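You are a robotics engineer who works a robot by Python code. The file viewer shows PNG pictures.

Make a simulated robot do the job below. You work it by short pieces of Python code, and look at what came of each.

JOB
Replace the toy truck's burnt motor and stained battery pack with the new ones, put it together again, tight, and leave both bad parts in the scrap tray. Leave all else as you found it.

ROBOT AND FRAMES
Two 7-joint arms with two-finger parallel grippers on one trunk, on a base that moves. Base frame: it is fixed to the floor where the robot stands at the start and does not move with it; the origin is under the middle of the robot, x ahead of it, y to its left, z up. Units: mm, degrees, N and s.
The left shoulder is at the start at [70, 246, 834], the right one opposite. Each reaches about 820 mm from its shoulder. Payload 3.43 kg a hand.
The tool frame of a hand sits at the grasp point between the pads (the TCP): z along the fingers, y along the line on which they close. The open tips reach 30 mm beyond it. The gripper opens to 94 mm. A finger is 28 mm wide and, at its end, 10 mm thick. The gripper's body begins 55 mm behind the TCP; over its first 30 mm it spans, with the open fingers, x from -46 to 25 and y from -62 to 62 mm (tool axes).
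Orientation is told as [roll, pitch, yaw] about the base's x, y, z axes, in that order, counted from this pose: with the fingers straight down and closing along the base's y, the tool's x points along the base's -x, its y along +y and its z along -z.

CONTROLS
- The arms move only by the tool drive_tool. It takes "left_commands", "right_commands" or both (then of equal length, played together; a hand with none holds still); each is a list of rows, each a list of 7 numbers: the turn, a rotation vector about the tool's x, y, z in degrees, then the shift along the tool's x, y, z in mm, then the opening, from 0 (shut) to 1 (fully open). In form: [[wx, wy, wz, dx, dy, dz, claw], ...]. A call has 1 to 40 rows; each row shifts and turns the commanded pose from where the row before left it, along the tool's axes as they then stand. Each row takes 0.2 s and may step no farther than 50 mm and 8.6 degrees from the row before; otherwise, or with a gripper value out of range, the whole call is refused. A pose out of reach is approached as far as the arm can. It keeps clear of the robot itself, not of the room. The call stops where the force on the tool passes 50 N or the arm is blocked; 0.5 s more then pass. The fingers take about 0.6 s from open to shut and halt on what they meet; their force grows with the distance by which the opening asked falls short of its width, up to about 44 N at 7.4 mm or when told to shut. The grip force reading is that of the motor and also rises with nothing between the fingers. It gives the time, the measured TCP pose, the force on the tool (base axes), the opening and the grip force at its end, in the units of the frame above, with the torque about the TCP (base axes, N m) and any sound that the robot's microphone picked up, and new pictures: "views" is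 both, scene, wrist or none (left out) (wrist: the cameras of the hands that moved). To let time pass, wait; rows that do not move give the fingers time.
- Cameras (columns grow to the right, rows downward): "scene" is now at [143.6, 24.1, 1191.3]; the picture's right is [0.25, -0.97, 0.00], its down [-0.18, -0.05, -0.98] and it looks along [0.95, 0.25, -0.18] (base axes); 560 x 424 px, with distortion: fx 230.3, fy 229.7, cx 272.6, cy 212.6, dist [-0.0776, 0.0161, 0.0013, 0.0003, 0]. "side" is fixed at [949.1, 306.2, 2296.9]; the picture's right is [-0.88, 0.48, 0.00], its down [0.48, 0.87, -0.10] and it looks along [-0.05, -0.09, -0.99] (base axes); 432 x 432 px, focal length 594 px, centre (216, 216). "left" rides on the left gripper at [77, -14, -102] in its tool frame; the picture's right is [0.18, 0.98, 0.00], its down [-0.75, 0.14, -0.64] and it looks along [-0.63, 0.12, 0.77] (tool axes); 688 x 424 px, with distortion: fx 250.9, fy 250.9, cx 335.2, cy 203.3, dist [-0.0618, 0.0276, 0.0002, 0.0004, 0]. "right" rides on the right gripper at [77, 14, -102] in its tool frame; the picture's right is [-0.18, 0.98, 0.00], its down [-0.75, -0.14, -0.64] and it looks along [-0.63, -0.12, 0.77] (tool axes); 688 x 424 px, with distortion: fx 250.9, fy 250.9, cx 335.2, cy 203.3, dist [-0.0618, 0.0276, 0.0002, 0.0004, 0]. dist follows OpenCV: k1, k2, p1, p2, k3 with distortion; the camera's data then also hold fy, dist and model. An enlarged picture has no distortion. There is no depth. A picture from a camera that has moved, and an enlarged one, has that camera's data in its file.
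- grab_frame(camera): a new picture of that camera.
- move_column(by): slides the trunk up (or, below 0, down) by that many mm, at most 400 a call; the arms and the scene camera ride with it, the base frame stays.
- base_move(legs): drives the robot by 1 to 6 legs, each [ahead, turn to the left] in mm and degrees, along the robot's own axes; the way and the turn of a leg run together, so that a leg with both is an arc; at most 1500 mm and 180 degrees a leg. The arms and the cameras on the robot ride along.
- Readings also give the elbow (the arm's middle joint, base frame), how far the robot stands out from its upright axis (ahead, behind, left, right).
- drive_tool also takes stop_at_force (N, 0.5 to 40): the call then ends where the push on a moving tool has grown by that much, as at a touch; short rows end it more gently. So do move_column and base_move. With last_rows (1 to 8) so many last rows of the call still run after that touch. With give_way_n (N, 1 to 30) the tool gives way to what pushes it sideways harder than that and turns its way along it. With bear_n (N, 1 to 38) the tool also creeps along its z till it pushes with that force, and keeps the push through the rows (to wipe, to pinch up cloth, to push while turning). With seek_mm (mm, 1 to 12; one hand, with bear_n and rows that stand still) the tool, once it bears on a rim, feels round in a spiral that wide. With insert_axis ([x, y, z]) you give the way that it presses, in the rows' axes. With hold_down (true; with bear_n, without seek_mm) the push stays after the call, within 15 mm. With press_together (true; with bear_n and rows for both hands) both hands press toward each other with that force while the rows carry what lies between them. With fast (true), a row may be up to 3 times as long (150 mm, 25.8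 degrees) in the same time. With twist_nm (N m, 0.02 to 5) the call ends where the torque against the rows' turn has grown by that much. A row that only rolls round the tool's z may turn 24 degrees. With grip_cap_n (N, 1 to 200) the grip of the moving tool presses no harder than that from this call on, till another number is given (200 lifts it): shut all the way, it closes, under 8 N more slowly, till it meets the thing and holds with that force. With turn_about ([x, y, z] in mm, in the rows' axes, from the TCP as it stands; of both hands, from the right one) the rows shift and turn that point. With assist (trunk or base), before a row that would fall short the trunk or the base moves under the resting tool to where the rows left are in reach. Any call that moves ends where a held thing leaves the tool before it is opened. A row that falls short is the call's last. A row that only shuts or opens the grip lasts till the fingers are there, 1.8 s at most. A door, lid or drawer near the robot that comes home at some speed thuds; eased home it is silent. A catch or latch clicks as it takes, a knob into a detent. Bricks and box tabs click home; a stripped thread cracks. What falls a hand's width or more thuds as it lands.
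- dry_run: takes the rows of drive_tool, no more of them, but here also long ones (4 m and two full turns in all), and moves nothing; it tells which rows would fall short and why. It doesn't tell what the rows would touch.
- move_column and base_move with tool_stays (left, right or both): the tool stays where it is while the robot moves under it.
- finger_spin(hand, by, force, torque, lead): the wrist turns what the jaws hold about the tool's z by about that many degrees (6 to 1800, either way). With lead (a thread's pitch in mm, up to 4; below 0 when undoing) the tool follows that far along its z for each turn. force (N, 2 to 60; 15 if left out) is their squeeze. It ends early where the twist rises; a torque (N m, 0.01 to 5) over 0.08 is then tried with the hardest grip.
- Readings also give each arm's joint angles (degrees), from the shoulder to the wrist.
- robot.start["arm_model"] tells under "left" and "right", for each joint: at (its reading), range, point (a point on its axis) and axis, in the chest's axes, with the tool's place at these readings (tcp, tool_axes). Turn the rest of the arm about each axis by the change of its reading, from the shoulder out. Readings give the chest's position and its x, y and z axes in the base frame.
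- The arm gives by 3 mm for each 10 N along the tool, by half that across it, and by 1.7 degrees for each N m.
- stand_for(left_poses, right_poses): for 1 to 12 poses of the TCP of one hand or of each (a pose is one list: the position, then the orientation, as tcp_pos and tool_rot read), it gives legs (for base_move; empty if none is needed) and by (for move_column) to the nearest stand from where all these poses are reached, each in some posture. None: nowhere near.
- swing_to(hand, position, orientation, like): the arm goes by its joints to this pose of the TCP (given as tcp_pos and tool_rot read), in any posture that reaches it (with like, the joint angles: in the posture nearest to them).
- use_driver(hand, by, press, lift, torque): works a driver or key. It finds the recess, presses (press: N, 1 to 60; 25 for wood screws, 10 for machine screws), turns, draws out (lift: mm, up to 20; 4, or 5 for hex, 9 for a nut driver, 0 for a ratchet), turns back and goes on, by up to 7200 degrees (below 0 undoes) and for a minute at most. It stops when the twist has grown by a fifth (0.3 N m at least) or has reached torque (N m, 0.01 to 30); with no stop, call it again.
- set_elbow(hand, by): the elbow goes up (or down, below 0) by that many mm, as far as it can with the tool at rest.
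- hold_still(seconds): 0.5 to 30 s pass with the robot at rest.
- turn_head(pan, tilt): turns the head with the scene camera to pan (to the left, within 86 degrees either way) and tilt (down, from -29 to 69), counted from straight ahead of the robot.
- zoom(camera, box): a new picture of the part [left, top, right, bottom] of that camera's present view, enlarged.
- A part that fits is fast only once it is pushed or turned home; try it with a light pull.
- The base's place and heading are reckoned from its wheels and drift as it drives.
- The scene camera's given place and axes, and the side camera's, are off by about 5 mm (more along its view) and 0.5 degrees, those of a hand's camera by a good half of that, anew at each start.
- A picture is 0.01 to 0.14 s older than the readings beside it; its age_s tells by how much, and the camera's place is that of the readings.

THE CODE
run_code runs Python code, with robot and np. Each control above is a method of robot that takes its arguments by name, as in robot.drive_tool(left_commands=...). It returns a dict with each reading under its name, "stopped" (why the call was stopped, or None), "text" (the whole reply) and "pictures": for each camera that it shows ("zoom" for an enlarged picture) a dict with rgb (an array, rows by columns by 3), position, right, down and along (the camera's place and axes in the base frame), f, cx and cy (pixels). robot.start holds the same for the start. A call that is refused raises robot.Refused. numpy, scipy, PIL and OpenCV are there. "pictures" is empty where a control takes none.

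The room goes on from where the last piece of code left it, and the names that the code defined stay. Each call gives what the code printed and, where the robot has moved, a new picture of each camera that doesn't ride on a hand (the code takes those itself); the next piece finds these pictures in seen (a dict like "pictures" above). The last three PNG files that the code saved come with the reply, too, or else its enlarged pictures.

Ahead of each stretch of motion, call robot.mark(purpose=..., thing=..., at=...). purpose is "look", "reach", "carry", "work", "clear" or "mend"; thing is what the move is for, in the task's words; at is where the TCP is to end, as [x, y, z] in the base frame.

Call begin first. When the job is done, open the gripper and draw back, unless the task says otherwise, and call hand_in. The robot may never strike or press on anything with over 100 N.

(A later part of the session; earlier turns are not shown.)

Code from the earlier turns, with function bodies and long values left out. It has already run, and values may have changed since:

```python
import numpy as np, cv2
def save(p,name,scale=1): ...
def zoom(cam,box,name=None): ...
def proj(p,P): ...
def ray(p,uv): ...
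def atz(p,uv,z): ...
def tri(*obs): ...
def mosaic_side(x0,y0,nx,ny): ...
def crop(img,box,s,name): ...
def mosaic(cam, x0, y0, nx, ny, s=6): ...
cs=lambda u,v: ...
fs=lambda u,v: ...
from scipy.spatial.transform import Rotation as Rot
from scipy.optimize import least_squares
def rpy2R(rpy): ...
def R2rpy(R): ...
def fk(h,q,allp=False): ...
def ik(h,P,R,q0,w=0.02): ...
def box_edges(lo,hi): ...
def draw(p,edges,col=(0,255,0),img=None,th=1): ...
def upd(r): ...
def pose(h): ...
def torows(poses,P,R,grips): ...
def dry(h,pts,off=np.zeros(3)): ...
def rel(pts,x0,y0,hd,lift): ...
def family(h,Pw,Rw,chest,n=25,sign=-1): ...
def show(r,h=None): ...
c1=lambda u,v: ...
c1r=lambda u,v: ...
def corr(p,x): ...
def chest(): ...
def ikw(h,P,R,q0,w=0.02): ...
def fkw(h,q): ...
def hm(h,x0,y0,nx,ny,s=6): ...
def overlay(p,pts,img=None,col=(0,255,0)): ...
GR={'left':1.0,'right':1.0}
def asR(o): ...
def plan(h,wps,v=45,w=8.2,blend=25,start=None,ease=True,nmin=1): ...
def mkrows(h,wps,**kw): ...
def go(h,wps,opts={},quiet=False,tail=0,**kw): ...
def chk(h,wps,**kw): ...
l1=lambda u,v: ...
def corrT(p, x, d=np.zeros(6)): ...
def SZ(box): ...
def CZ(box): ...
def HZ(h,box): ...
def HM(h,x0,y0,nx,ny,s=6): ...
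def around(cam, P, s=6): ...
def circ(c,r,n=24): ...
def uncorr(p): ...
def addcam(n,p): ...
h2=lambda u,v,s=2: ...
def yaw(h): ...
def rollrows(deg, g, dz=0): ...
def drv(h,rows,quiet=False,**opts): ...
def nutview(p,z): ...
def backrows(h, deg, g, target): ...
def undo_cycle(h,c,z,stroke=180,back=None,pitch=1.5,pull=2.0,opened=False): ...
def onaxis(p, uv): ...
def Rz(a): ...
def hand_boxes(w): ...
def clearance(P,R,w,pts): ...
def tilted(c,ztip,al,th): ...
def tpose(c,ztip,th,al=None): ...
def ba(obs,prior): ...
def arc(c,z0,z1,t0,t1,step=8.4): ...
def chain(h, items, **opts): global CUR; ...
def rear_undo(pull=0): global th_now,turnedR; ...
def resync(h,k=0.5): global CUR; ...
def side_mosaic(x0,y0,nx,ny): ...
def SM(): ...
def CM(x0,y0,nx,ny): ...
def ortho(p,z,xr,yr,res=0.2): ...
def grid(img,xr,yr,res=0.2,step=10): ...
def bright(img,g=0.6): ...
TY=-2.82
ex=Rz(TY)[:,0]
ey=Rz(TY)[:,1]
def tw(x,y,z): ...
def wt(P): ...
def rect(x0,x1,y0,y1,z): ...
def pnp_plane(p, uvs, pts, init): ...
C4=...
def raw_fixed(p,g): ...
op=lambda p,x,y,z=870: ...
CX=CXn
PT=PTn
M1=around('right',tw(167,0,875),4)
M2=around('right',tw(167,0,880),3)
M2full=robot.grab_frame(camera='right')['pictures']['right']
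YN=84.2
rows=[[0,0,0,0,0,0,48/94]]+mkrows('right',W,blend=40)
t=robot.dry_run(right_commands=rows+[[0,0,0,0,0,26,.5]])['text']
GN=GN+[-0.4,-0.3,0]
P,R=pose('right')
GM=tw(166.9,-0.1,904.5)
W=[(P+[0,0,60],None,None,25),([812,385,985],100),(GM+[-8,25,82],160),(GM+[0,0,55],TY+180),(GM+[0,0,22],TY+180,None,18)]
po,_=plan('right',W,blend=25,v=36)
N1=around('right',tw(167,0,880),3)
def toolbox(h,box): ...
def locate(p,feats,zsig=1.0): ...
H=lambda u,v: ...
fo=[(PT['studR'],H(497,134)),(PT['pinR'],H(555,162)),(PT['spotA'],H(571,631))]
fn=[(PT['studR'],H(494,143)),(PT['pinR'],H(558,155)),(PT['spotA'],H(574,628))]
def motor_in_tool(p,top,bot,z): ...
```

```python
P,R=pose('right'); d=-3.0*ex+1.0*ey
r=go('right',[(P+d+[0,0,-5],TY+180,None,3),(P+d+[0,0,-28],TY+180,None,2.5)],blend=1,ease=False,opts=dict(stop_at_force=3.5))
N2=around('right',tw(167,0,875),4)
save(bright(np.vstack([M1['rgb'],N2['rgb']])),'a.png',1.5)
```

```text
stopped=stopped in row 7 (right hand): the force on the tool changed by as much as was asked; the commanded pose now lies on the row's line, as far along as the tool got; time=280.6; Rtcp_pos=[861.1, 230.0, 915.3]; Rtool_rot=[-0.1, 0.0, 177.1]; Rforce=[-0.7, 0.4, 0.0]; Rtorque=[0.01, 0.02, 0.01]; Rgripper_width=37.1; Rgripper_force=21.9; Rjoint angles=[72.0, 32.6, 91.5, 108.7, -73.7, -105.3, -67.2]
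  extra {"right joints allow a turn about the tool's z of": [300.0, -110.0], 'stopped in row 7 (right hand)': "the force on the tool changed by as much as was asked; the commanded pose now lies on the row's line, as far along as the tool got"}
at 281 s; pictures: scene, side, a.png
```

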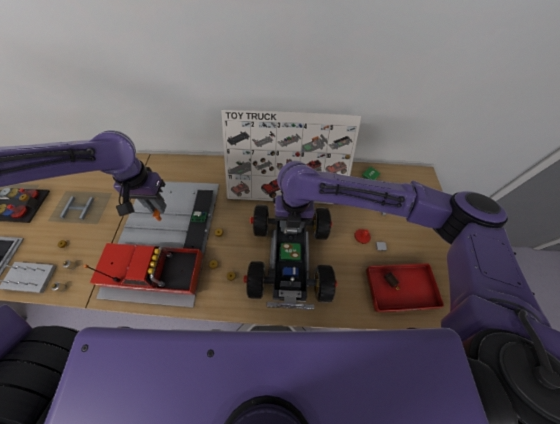

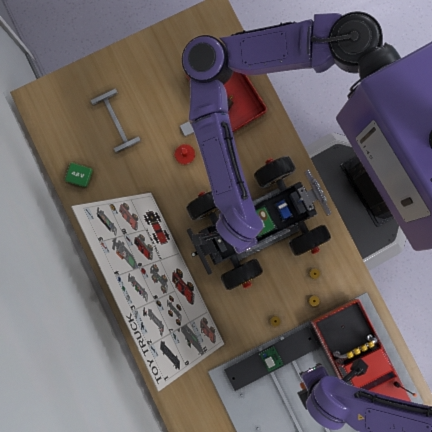

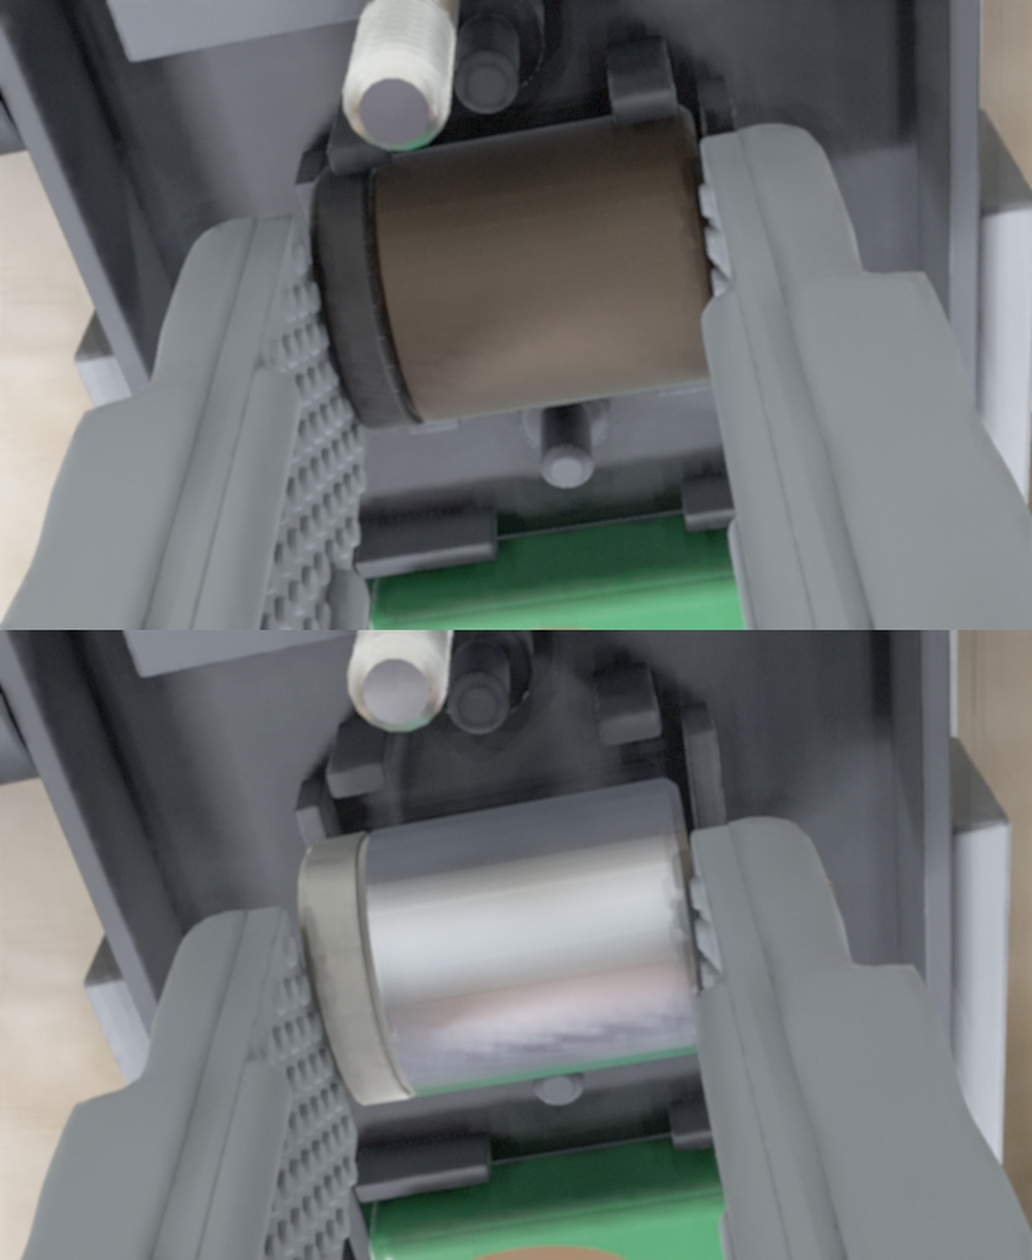

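```python
H=lambda u,v:h2(u,v,1.5)
fo=[(PT['studR'],H(394,110)),(PT['pinR'],H(487,82)),(PT['pinF'],H(567,469))]
fn=[(PT['studR'],H(395,689-630)),(PT['pinR'],H(478,706-630)),(PT['pinF'],H(558,1089-630))]
for p,f,a,b,z in [(M1,fo,H(374,167),H(420,421),35.7),(N2,fn,H(365,832-630),H(413,1095-630),35.1)]:
    d,e=locate(p,f,2); m=motor_in_tool(p,a,b,z); print('shift',d,round(e,1),'true tcp',wt(p['tcp']+d[:3]),'seam in tool',m,'seam',[wt(p['tcp']+d[:3]+p['R']@x) for x in m])
c=around('scene',tw(167,0,870),6)
xr,yr=(135,200),(-35,35)
save(grid(bright(ortho(c,865,xr,yr,.08),.5),xr,yr,.08),'a.png')
```

```text
shift [ 0.3  2.4 -0.7  0.  -0.  -0. ] 0.1 true tcp [168.4   3.4 903.8] seam in tool (array([ -1.6, -10.4,  35.7]), array([ -5.4, -11.7,  42.4])) seam [array([166.9,  14. , 868.2]), array([163.1,  15.4, 861.5])]
shift [-1.1  1.9 -0.7 -0.  -0.1  0. ] 0.4 true tcp [165.1   3.2 914.6] seam in tool (array([  2.5, -10.4,  35.1]), array([ -0.1, -11.3,  39.8])) seam [array([167.6,  13.6, 879.5]), array([165. ,  14.6, 874.8])]
at 281 s; pictures: a.png
```

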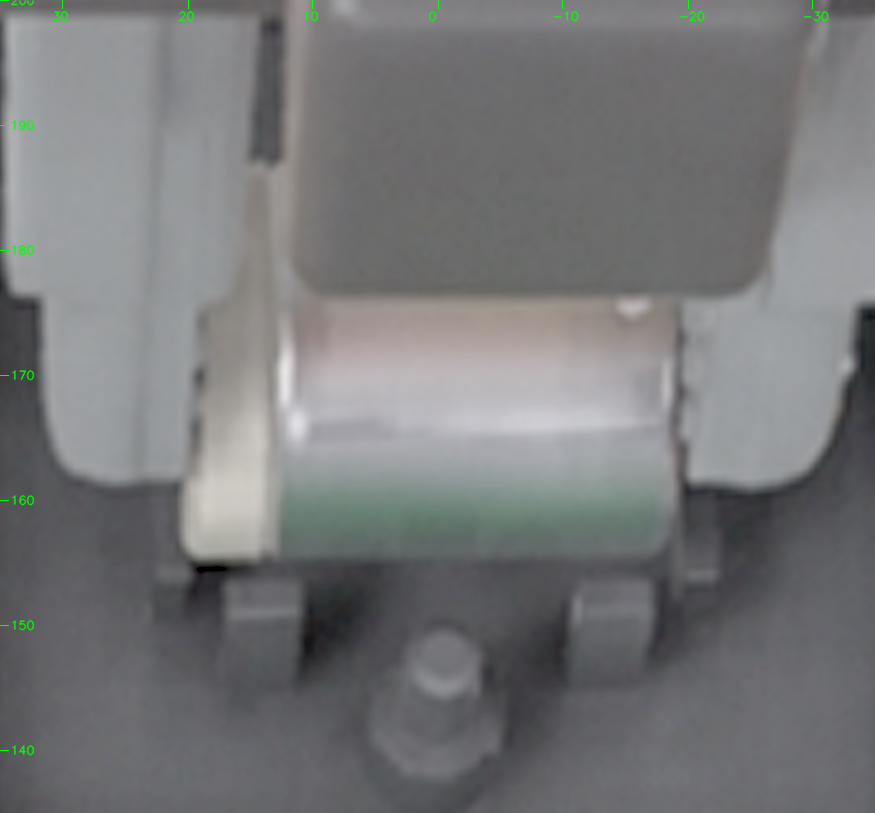

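```python
P,R=pose('right'); d=-0.2*ex-1.0*ey
r=go('right',[(P+d+[0,0,-0.3],None,None,1.2),(P+d+[0,0,-16],None,None,2)],blend=.1,ease=False,opts=dict(stop_at_force=3.5))
N3=around('right',tw(167,0,875),4)
c=around('scene',tw(167,0,870),6)
save(bright(N3['rgb']),'a.png',1.5)
save(grid(bright(ortho(c,865,xr,yr,.08),.5),xr,yr,.08),'b.png')
```

```text
stopped=stopped in row 4 (right hand): the force on the tool changed by as much as was asked; the commanded pose now lies on the row's line, as far along as the tool got; time=281.8; Rtcp_pos=[859.3, 229.1, 914.9]; Rtool_rot=[-0.1, -0.1, 177.1]; Rforce=[0.1, -0.4, -0.7]; Rtorque=[0.02, -0.01, -0.01]; Rgripper_width=37.1; Rgripper_force=21.3; Rjoint angles=[72.2, 32.9, 91.2, 109.0, -73.7, -105.1, -67.2]
  extra {"right joints allow a turn about the tool's z of": [300.0, -110.0], 'stopped in row 4 (right hand)': "the force on the tool changed by as much as was asked; the commanded pose now lies on the row's line, as far along as the tool got"}
at 282 s; pictures: scene, side, a.png, b.png
```

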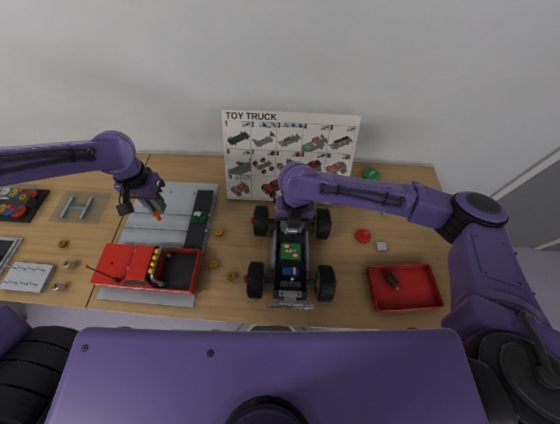

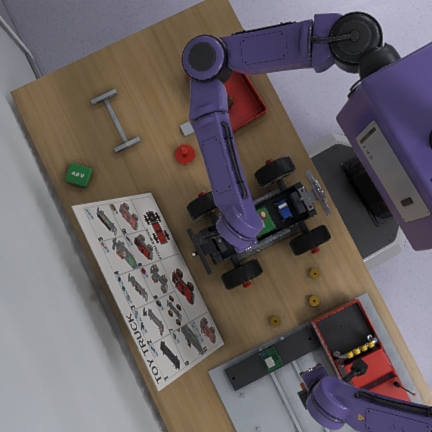

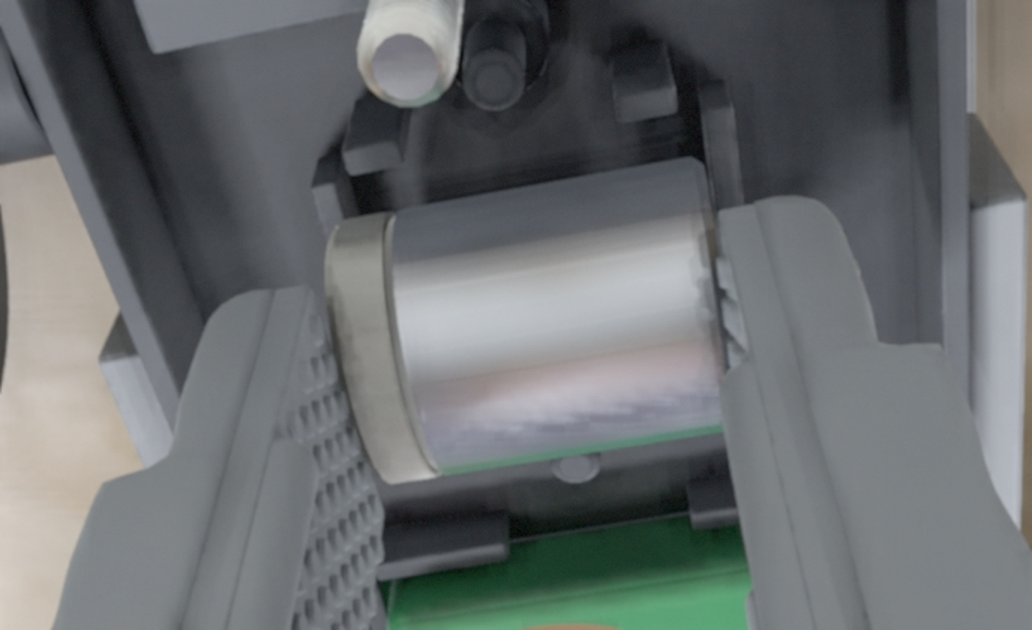

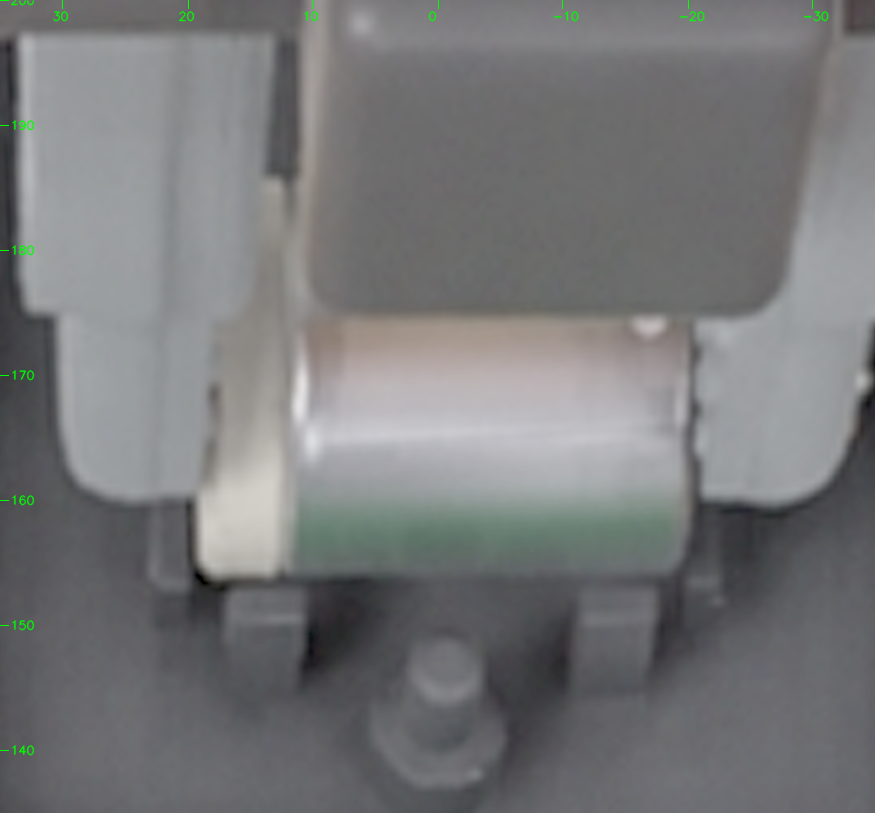

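```python
def axis_from(views):
    # views: (camera, pixel, side) tangent rays of a cylinder along the truck's y; returns x,z of its axis
    def f(v):
        res=[]
        for o,d,sg in views:
            o2=wt(o)[[0,2]]; d2=np.array([d@ex,d[2]]); d2/=np.linalg.norm(d2); n=np.array([-d2[1],d2[0]])
            res.append((v-o2)@n-sg*13.9)
        return res
    s=least_squares(f,[166,875.]); return s.x,s.fun
fn=[(PT['studR'],H(405,66)),(PT['pinR'],H(494,78)),(PT['pinF'],H(576,465))]
d,e=locate(N3,fn,2); print(d,e,wt(N3['tcp']+d[:3]))
v=[]
for uv,sg in [(H(540,182),-1),(H(580,451),1)]:
    o,dd=ray(N3,uv); v.append((o+d[:3],dd,sg))
o,dd=ray(c,proj(c,tw(153.8+0.3,0,865))[0]); v.append((o,dd,1))
print(axis_from(v))
# the same for the old motor in its seat
d,e=locate(M1,fo,2); v=[]
for uv,sg in [(H(520,135),-1),(H(560,402),1)]:
    o,dd=ray(M1,uv); v.append((o+d[:3],dd,sg))
o,dd=ray(C4,proj(C4,tw(151.2,0,870))[0]); v.append((o,dd,1))
print(axis_from(v))
```

```text
[ 0.1  3.5 -0.7 -0.   0.1  0. ] 0.8968721981949986 [164.4   3.9 914.2]
(array([164.8, 875. ]), array([-0.,  0.,  0.]))
(array([167.2, 868.3]), array([ 0.3, -0.2, -0.1]))
at 282 s; pictures: none, as the robot has not moved
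```

```python
P,R=pose('right'); d=2.3*ex
r=go('right',[(P+d+[0,0,-0.3],None,None,1.3),(P+d+[0,0,-14],None,None,1.6)],blend=.1,ease=False,opts=dict(stop_at_force=3.5))
N4=around('right',tw(167,0,875),4)
c=around('scene',tw(167,0,870),6)
save(bright(np.vstack([M1['rgb'],N4['rgb']])),'a.png',1.5)
save(grid(bright(ortho(c,865,xr,yr,.08),.5),xr,yr,.08),'b.png',.8)
```

```text
stopped=stopped in row 10 (right hand): the force on the tool changed by as much as was asked; the commanded pose now lies on the row's line, as far along as the tool got; time=284.4; Rtcp_pos=[861.9, 228.3, 906.6]; Rtool_rot=[-0.3, 0.0, 177.1]; Rforce=[-0.2, -0.6, 1.5]; Rtorque=[-0.02, 0.01, -0.02]; Rgripper_width=37.1; Rgripper_force=22.2; Rjoint angles=[71.6, 32.9, 90.8, 108.2, -75.1, -103.6, -68.6]
  extra {"right joints allow a turn about the tool's z of": [300.0, -110.0], 'stopped in row 10 (right hand)': "the force on the tool changed by as much as was asked; the commanded pose now lies on the row's line, as far along as the tool got"}
at 284 s; pictures: scene, side, a.png, b.png
```

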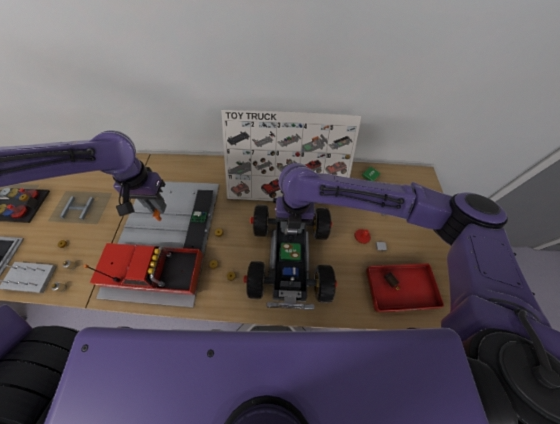

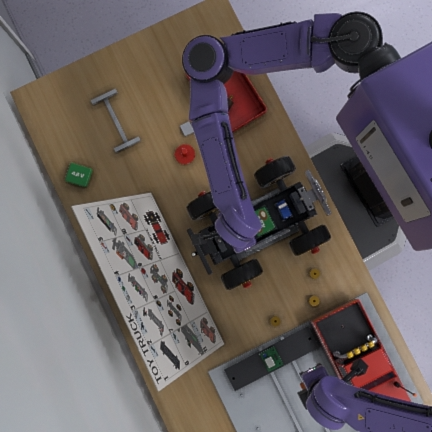

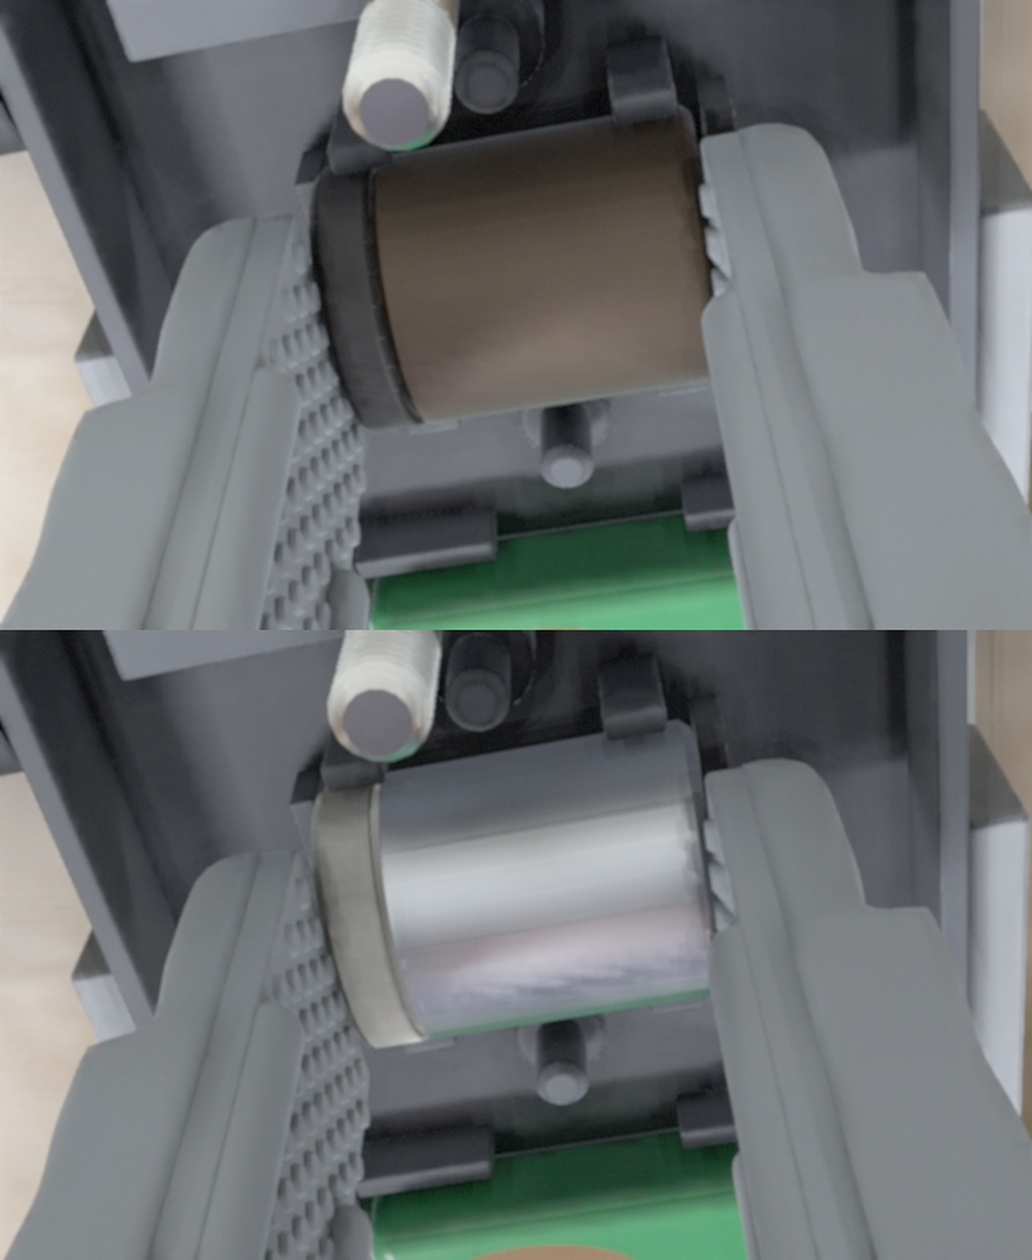

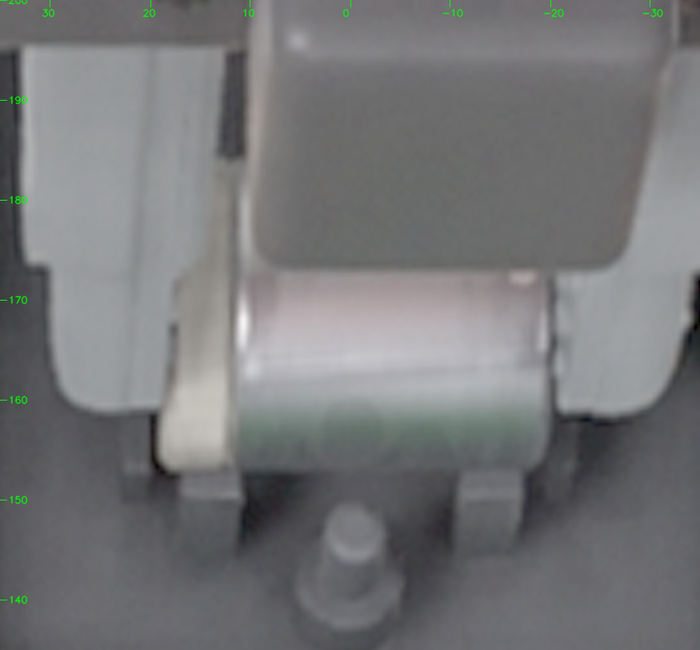

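```python
P,R=pose('right')
robot.mark(purpose='clear',thing='new motor',at=[float(x) for x in P+[0,0,30]])
r=drv('right',[[0,0,0,0,0,0,47/94]],quiet=True)
GBt=tw(99.6,0,894); YB=TY+90
robot.mark(purpose='reach',thing='stained battery pack',at=[float(x) for x in GBt])
W=[(P+[0,0,24],None,47,14),(P+[-25,1,40],TY+160,56),(GBt+[2,0,42],YB+10,60),(GBt+[0,0,26],YB,60,16)]
r=go('right',W,blend=12)
Q0=around('right',tw(99.5,0,868),3)
save(draw(dict(Q0,rgb=bright(Q0['rgb'])),rect(74.3,124.8,-29,29,869.5)),'a.png',2)
S7=around('side',tw(167,0,870)); c=around('scene',tw(167,0,870),6)
xr,yr=(135,200),(-40,40)
save(np.hstack([grid(bright(ortho(p,870,xr,yr,.125),.6),xr,yr,.125) for p in (S7,c)]),'b.png')
```

```text
stopped=None; time=288.2; Rtcp_pos=[796.1, 231.1, 919.2]; Rtool_rot=[-0.5, 0.1, 87.2]; Rforce=[0.0, -0.3, -0.8]; Rtorque=[-0.01, 0.0, 0.02]; Rgripper_width=59.2; Rgripper_force=0.1; Rjoint angles=[83.1, 34.3, 78.5, 121.7, -74.4, -96.1, 31.4]
  extra {"right joints allow a turn about the tool's z of": [200.0, -210.0]}
at 288 s; pictures: scene, side, a.png, b.png
```

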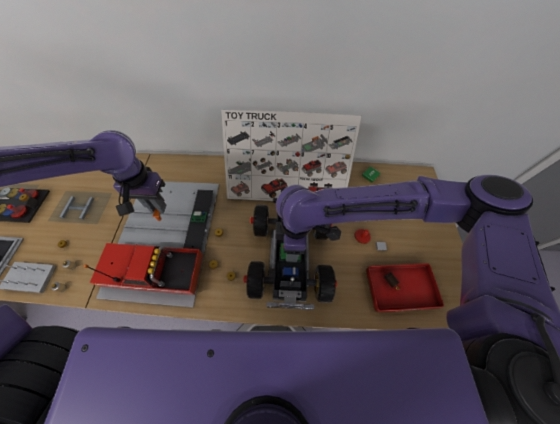

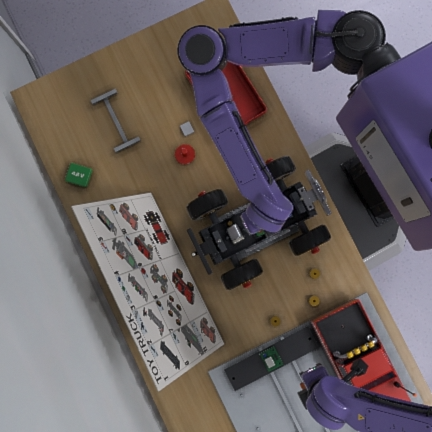

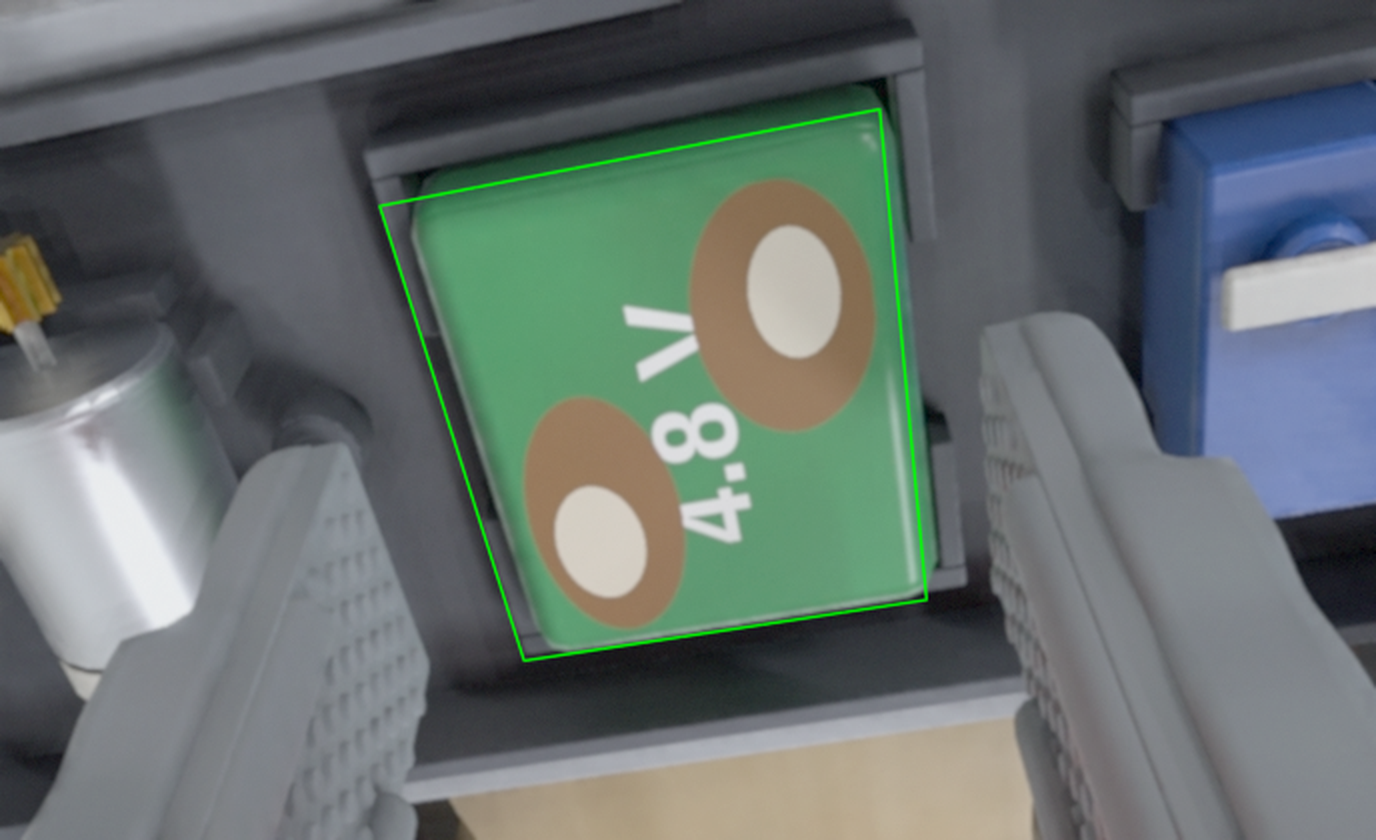

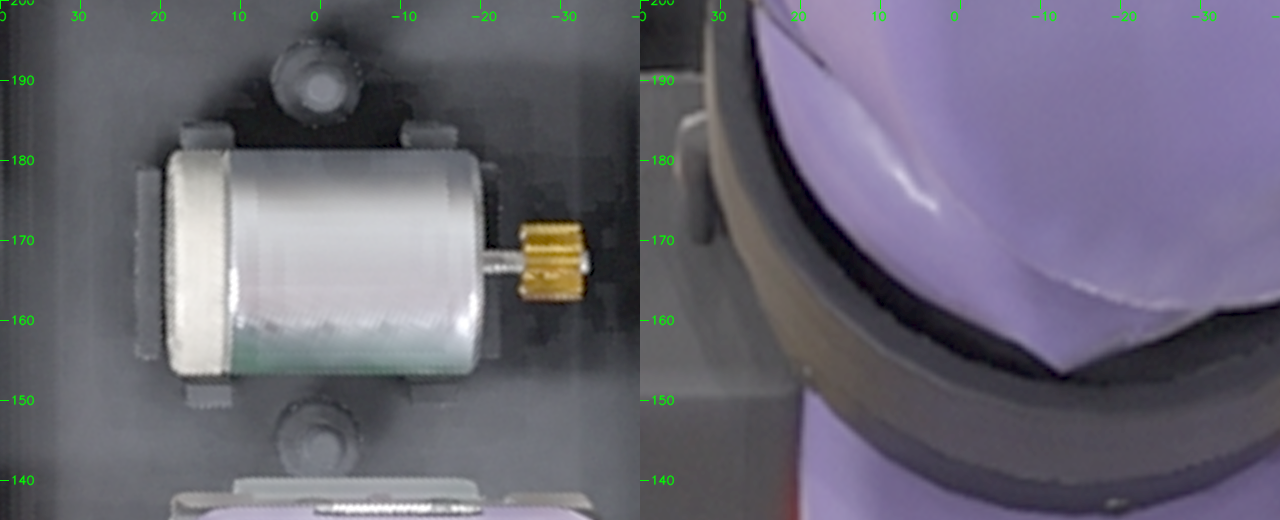

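```python
d,e=locate(Q0,[(PT['spotA'],h2(601,542)),(PT['spotB'],h2(794,292))],1.5); print(d,e,wt(Q0['tcp']+d[:3]))
T=tw(99.5,-0.3,894.2)-d[:3]
r=go('right',[(T+[0,0,12],YB,58,7),(T,YB,57,3)],blend=1,opts=dict(stop_at_force=4))
r=drv('right',[[0,0,0,0,0,0,45/94]]+[[0,0,0,0,0,0,45/94]]*2)
GRIP_batt=pose('right'); Q1=around('right',tw(99.5,0,868),3)
save(bright(Q1['rgb']),'a.png',2)
```

```text
[ 1.4 -0.3 -0.2 -0.  -0.  -0. ] 0.10939242894241256 [102.7  -0.9 919. ]
stopped=None; time=290.2; Rtcp_pos=[790.8, 233.1, 893.3]; Rtool_rot=[0.3, -0.3, 87.2]; Rforce=[-0.4, -1.0, 0.0]; Rtorque=[-0.01, -0.06, -0.02]; Rgripper_width=58.0; Rgripper_force=0.0; Rjoint angles=[79.8, 34.0, 77.6, 120.4, -78.2, -94.2, 30.3]
  extra {"right joints allow a turn about the tool's z of": [140.0, -200.0]}
stopped=None; time=291.2; Rtcp_pos=[792.8, 231.6, 894.5]; Rtool_rot=[-0.1, -0.3, 87.2]; Rforce=[4.0, -0.6, 0.3]; Rtorque=[0.01, -0.07, 0.03]; Rgripper_width=49.4; Rgripper_force=25.6; Rjoint angles=[79.8, 34.0, 77.6, 120.4, -78.4, -94.2, 30.4]
  extra {'left_mean force': [0.04, -0.02, 0.16], 'right_mean force': [2.88, -0.17, 0.74], "right joints allow a turn about the tool's z of": [140.0, -200.0]}
at 291 s; pictures: scene, side, a.png
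```

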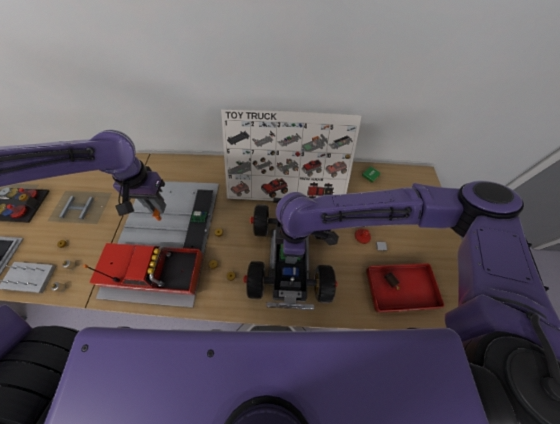

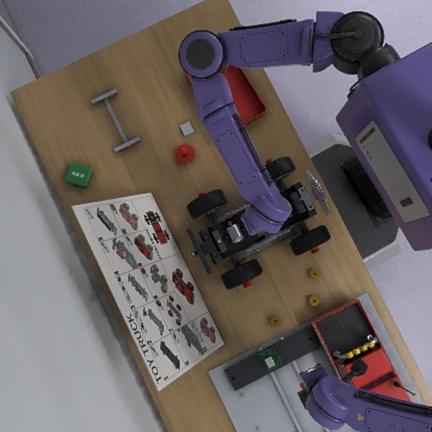

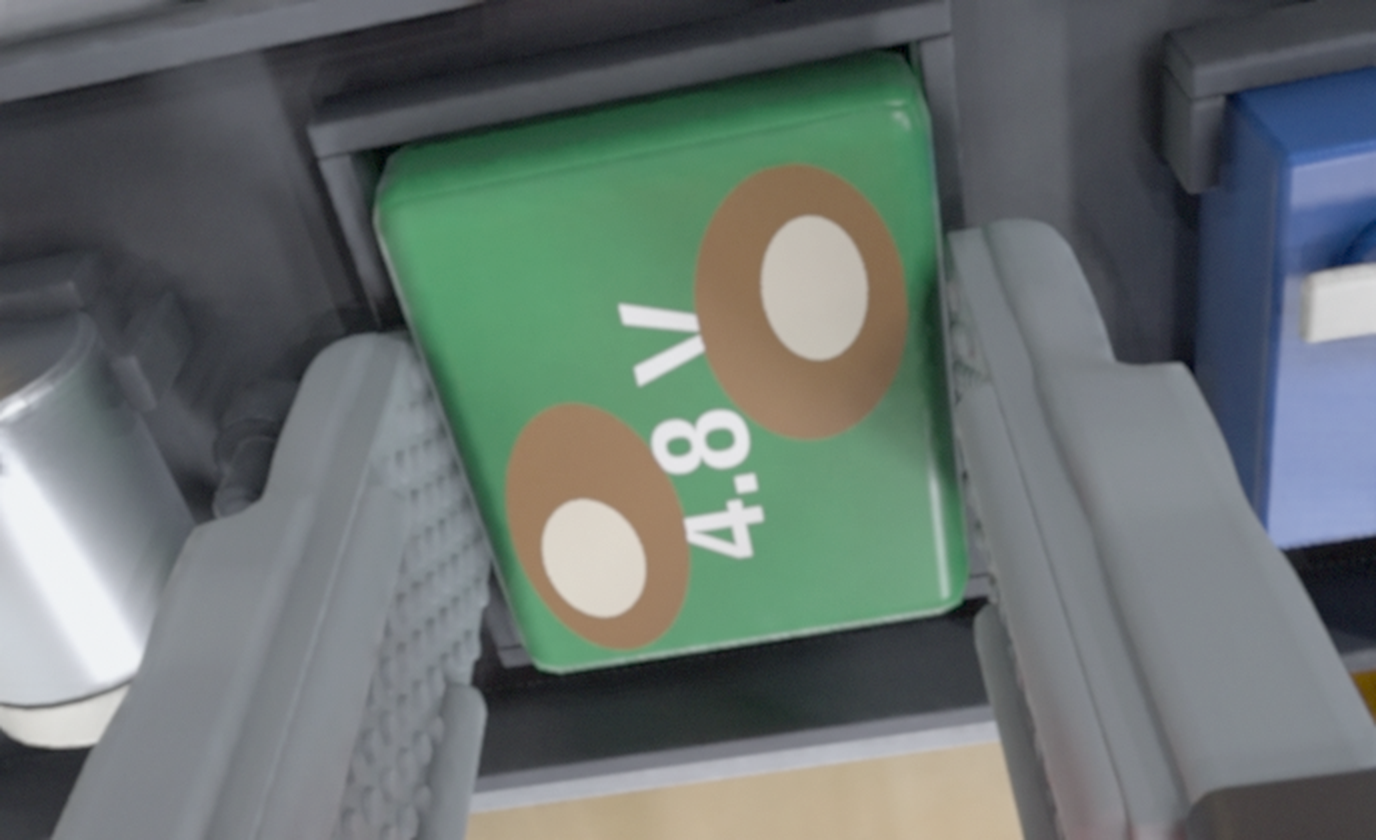

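```python
robot.mark(purpose='carry',thing='stained battery pack',at=[712,-150,842])
P,R=pose('right')
rows=[list(np.r_[0,0,0,R.T@np.array(d),45/94]) for d in ([0.5,0,1.5],[0,0,1.5],[0,0,2],[0,0,5],[0,0,5],[0,0,5],[0,0,5])]
r=drv('right',rows,stop_at_force=9)
Q2=around('right',tw(99.5,0,875),3); save(bright(Q2['rgb']),'a.png',1.5)
print(atz(corr(seen['side'],CX['S']),(227,104),820))
P,R=pose('right')
W=[(P+[0,-3,50],None,None,28),([795,20,965],65),([735,-140,910],30),([714,-152,860],20,None,28)]
t=chk('right',W,blend=35,v=42); print(t)
if not r['stopped'] and 'every row' in t:
    r=go('right',W,blend=35,v=42)
    P,R=pose('right')
    r=go('right',[(P-[0,0,24],None)],v=3,ease=False,opts=dict(stop_at_force=3.5))
    S8=side_mosaic(215,185,1,1); S9=side_mosaic(43,139,1,1); C8=around('scene',tw(99.5,0,860))
    xr,yr=(60,140),(-42,42)
    save(np.hstack([grid(bright(ortho(p,862,xr,yr,.125),.45),xr,yr,.125) for p in (S8,C8)]),'b.png')
```

```text
stopped=None; time=293.1; Rtcp_pos=[792.3, 232.8, 920.4]; Rtool_rot=[0.3, -0.3, 87.2]; Rforce=[0.6, 0.9, -1.0]; Rtorque=[0.01, 0.0, -0.02]; Rgripper_width=49.4; Rgripper_force=25.7; Rjoint angles=[83.7, 34.4, 78.4, 122.2, -73.6, -95.6, 31.3]
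  extra {"right joints allow a turn about the tool's z of": [200.0, -210.0]}
[715.3 -74.3 820. ]
every row is in reach
stopped=None; time=296.6; Rtcp_pos=[711.0, -153.4, 859.4]; Rtool_rot=[-0.1, 0.2, 19.9]; Rforce=[-0.2, 0.0, -0.6]; Rtorque=[-0.01, -0.01, 0.0]; Rgripper_width=49.4; Rgripper_force=26.0; Rjoint angles=[82.6, 111.0, 64.0, 129.0, -89.4, -74.5, 23.5]
  extra {"right joints allow a turn about the tool's z of": [140.0, -190.0]}
stopped=stopped in row 7 (right hand): the force on the tool changed by as much as was asked; the commanded pose now lies on the row's line, as far along as the tool got; time=298.5; Rtcp_pos=[712.2, -151.7, 844.1]; Rtool_rot=[0.1, 0.0, 20.0]; Rforce=[0.9, 0.4, 0.1]; Rtorque=[0.04, -0.03, -0.02]; Rgripper_width=49.4; Rgripper_force=25.5; Rjoint angles=[82.3, 109.0, 61.7, 127.3, -91.5, -71.4, 23.4]
  extra {"right joints allow a turn about the tool's z of": [140.0, -190.0], 'stopped in row 7 (right hand)': "the force on the tool changed by as much as was asked; the commanded pose now lies on the row's line, as far along as the tool got"}
at 298 s; pictures: scene, side, a.png, b.png
```

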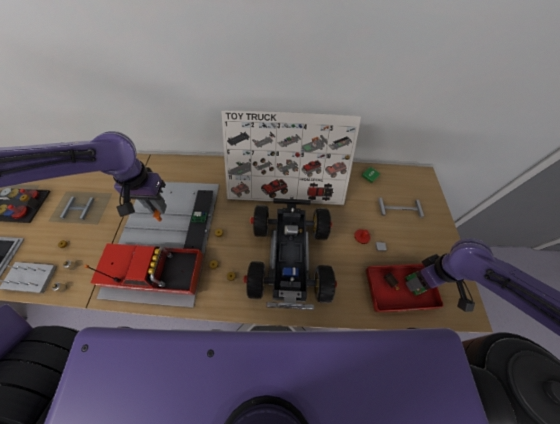

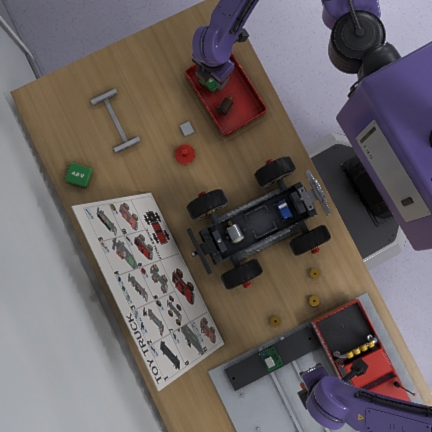

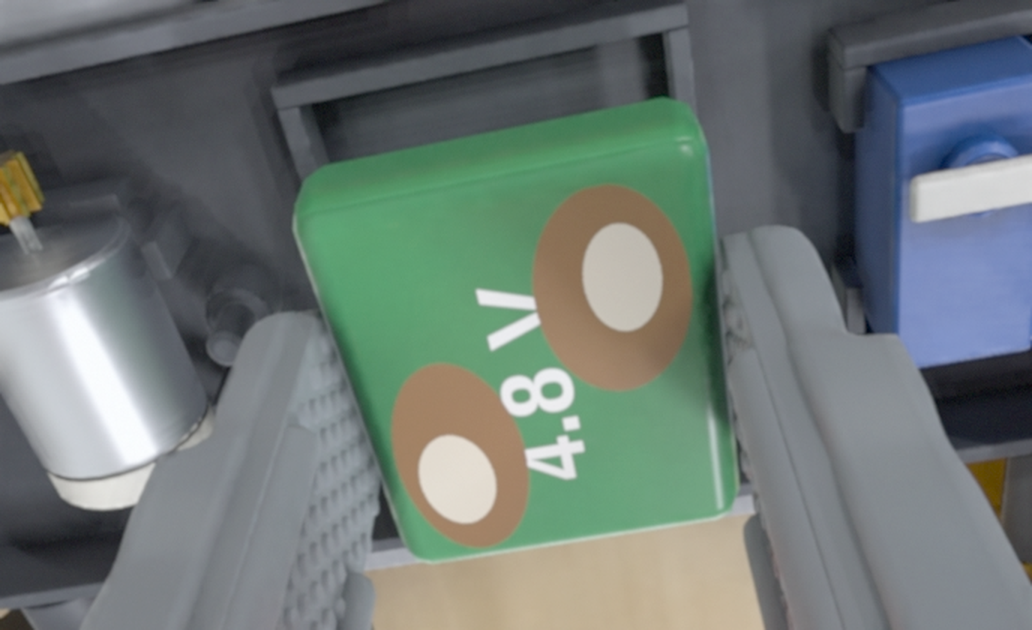

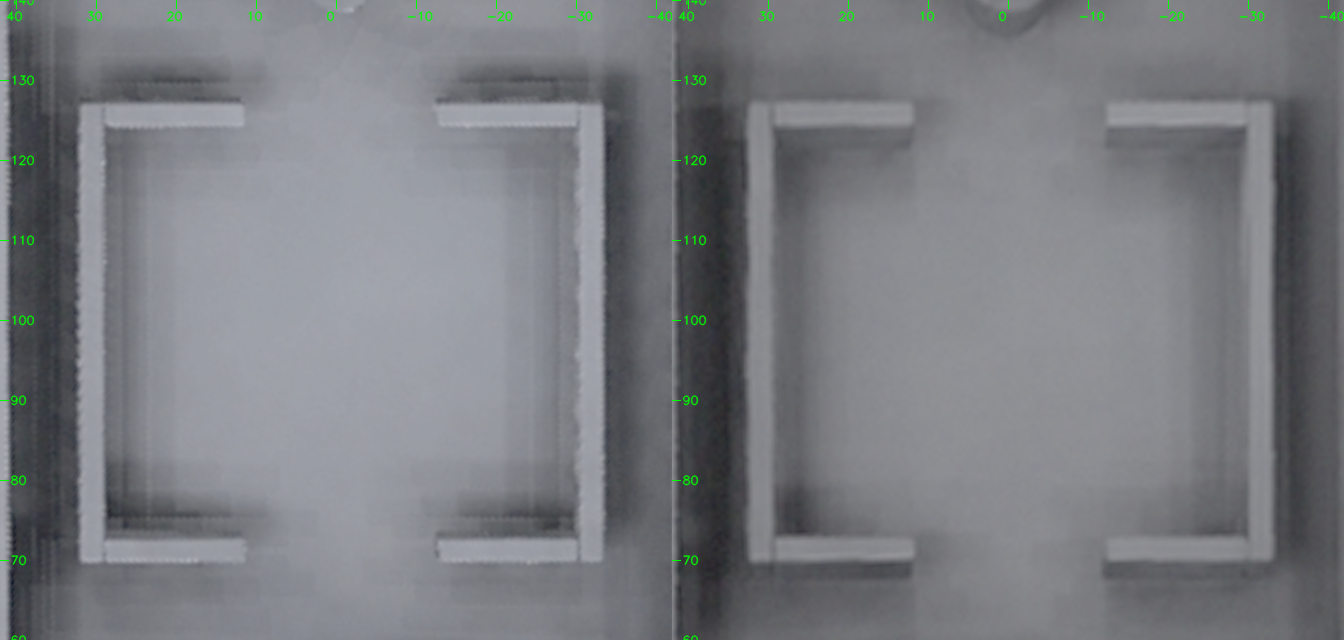

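```python
S9=side_mosaic(43,139,1,1); C9=around('scene',PT['batt'])
xr,yr=(408,498),(-358,-268)
save(np.hstack([grid(ortho(p,817,xr,yr,.15),xr,yr,.15) for p in (S9,C9)]),'b.png')
sd=corr(seen['side'],CX['S'])
for z in (950,1000,1050,1100,1150,1200,1300): print(z,atz(sd,(337,118),z),atz(sd,(408,250),z))
sc=corr(seen['scene'],CX['C1'])
for z in (1200,1250,1300,1350): print(z,atz(sc,(280,329),z))
print(robot.dry_run(right_commands=torows([(np.array([1131.8-90,-98.4,900]),asR(-44)),(np.array([1131.8-90,-98.4,841]),asR(-44))],*pose('right'),[1,1]))['text'])
save(bright(M2full['rgb']),'a.png',1.3)
```

```text
950 [529.8 111.8 950. ] [543.7 454.  950. ]
1000 [ 545.6  118.9 1000. ] [ 559.   448.4 1000. ]
1050 [ 561.5  126.  1050. ] [ 574.3  442.7 1050. ]
1100 [ 577.3  133.  1100. ] [ 589.7  437.1 1100. ]
1150 [ 593.2  140.1 1150. ] [ 605.   431.4 1150. ]
1200 [ 609.   147.2 1200. ] [ 620.3  425.7 1200. ]
1300 [ 640.7  161.3 1300. ] [ 651.   414.4 1300. ]
1200 [ 572.2  274.7 1200. ]
1250 [ 569.8  276.3 1250. ]
1300 [ 567.5  277.9 1300. ]
1350 [ 565.1  279.5 1350. ]
every row is in reach
at 298 s; pictures: scene, side, b.png, a.png
```

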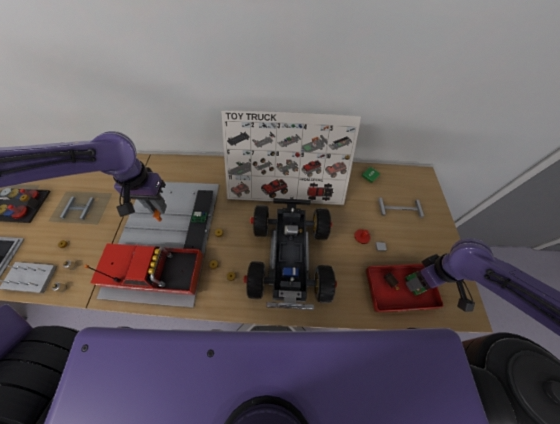

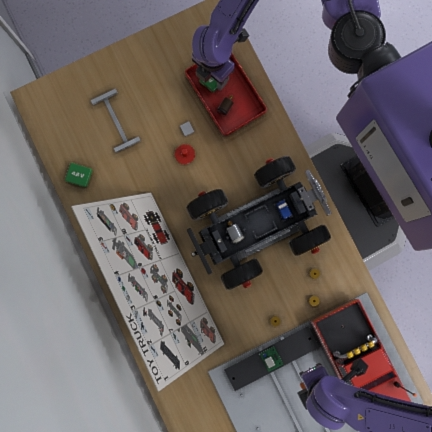

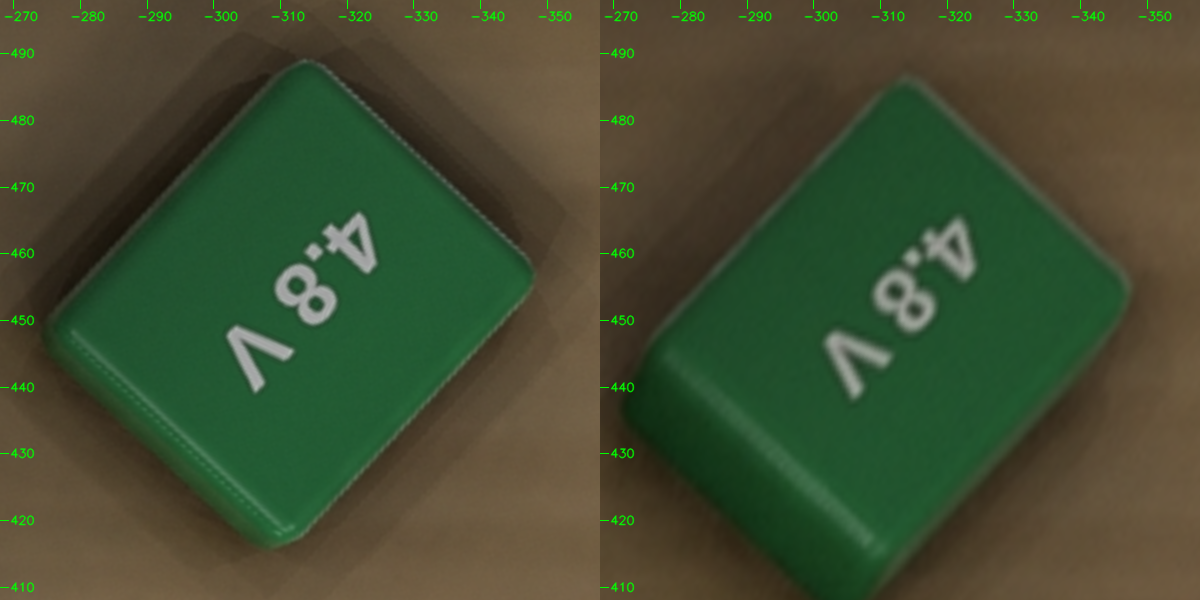

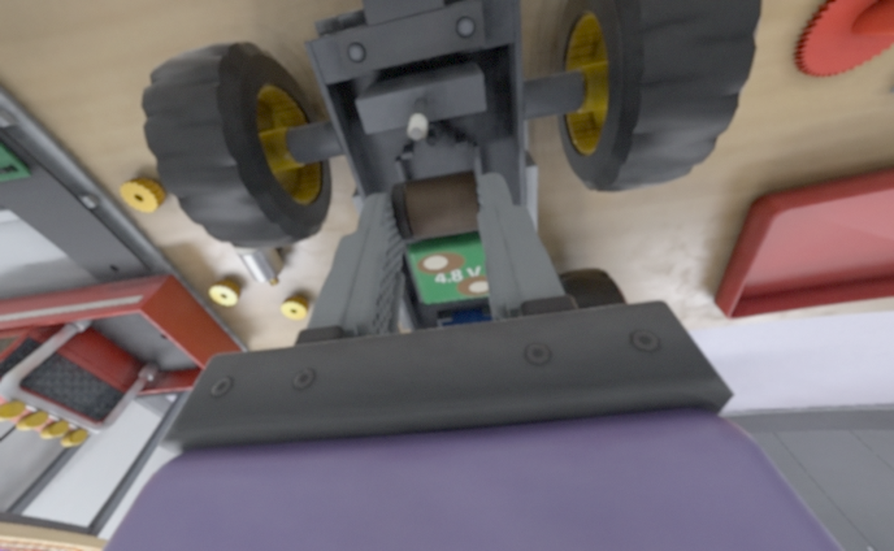

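```python
P,R=pose('right')
GNB=tw(452.8,-312.2,840.5); YNB=-46.7; print(GNB)
robot.mark(purpose='clear',thing='stained battery pack',at=[float(x) for x in P+[3,0,40]])
r=drv('right',[[0,0,0,0,0,0,62/94]],quiet=True)
robot.mark(purpose='reach',thing='new battery pack',at=[float(x) for x in GNB])
r=go('right',[(P+[3,0,45],None,62,24),([800,-140,925],0,66),([985,-108,915],YNB,66)],blend=30)
r=upd(robot.base_move(legs=[[90,0]])); print(r['stopped'],r['robot x, y, heading'],r['right_tcp_pos'],r['right_elbow'],r['left_tcp_pos'])
r=go('right',[(GNB+[-8,0,52],YNB,66),(GNB+[0,0,26],YNB,66,20)],blend=15,v=30)
Q3=around('right',GNB-[0,0,22],3)
def rectw(c,ang,a,b,z):
    pts=[np.array([c[0],c[1],z])+Rz(ang)@np.array([sx*a,sy*b,0]) for sx,sy in[(-1,-1),(1,-1),(1,1),(-1,1)]]; return list(zip(pts,pts[1:]+pts[:1]))
save(draw(dict(Q3,rgb=bright(Q3['rgb'])),rectw(GNB,YNB,29,25,816)),'a.png',2)
```

```text
[1131.9  -97.3  840.5]
stopped=None; time=302.0; Rtcp_pos=[982.8, -107.5, 914.8]; Rtool_rot=[-0.3, -0.1, -46.8]; Rforce=[0.3, 0.4, -0.6]; Rtorque=[0.0, 0.02, -0.05]; Rgripper_width=65.6; Rgripper_force=0.0; Rjoint angles=[89.0, 61.1, 74.3, 82.4, -62.8, -87.7, 94.1]
  extra {"right joints allow a turn about the tool's z of": [80.0, -270.0]}
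None [525.9, 292.4, 0.1] [1070.4, -109.8, 914.9] [761.4, -196.1, 1199.6] [967.0, 599.6, 989.9]
stopped=None; time=305.2; Rtcp_pos=[1132.7, -96.9, 867.5]; Rtool_rot=[-0.2, 0.1, -46.6]; Rforce=[0.1, 0.4, -0.2]; Rtorque=[-0.05, 0.03, 0.01]; Rgripper_width=65.6; Rgripper_force=0.0; Rjoint angles=[82.7, 44.4, 73.7, 58.0, -59.4, -82.1, 83.4]
  extra {"right joints allow a turn about the tool's z of": [90.0, -260.0]}
at 305 s; pictures: scene, side, a.png
```

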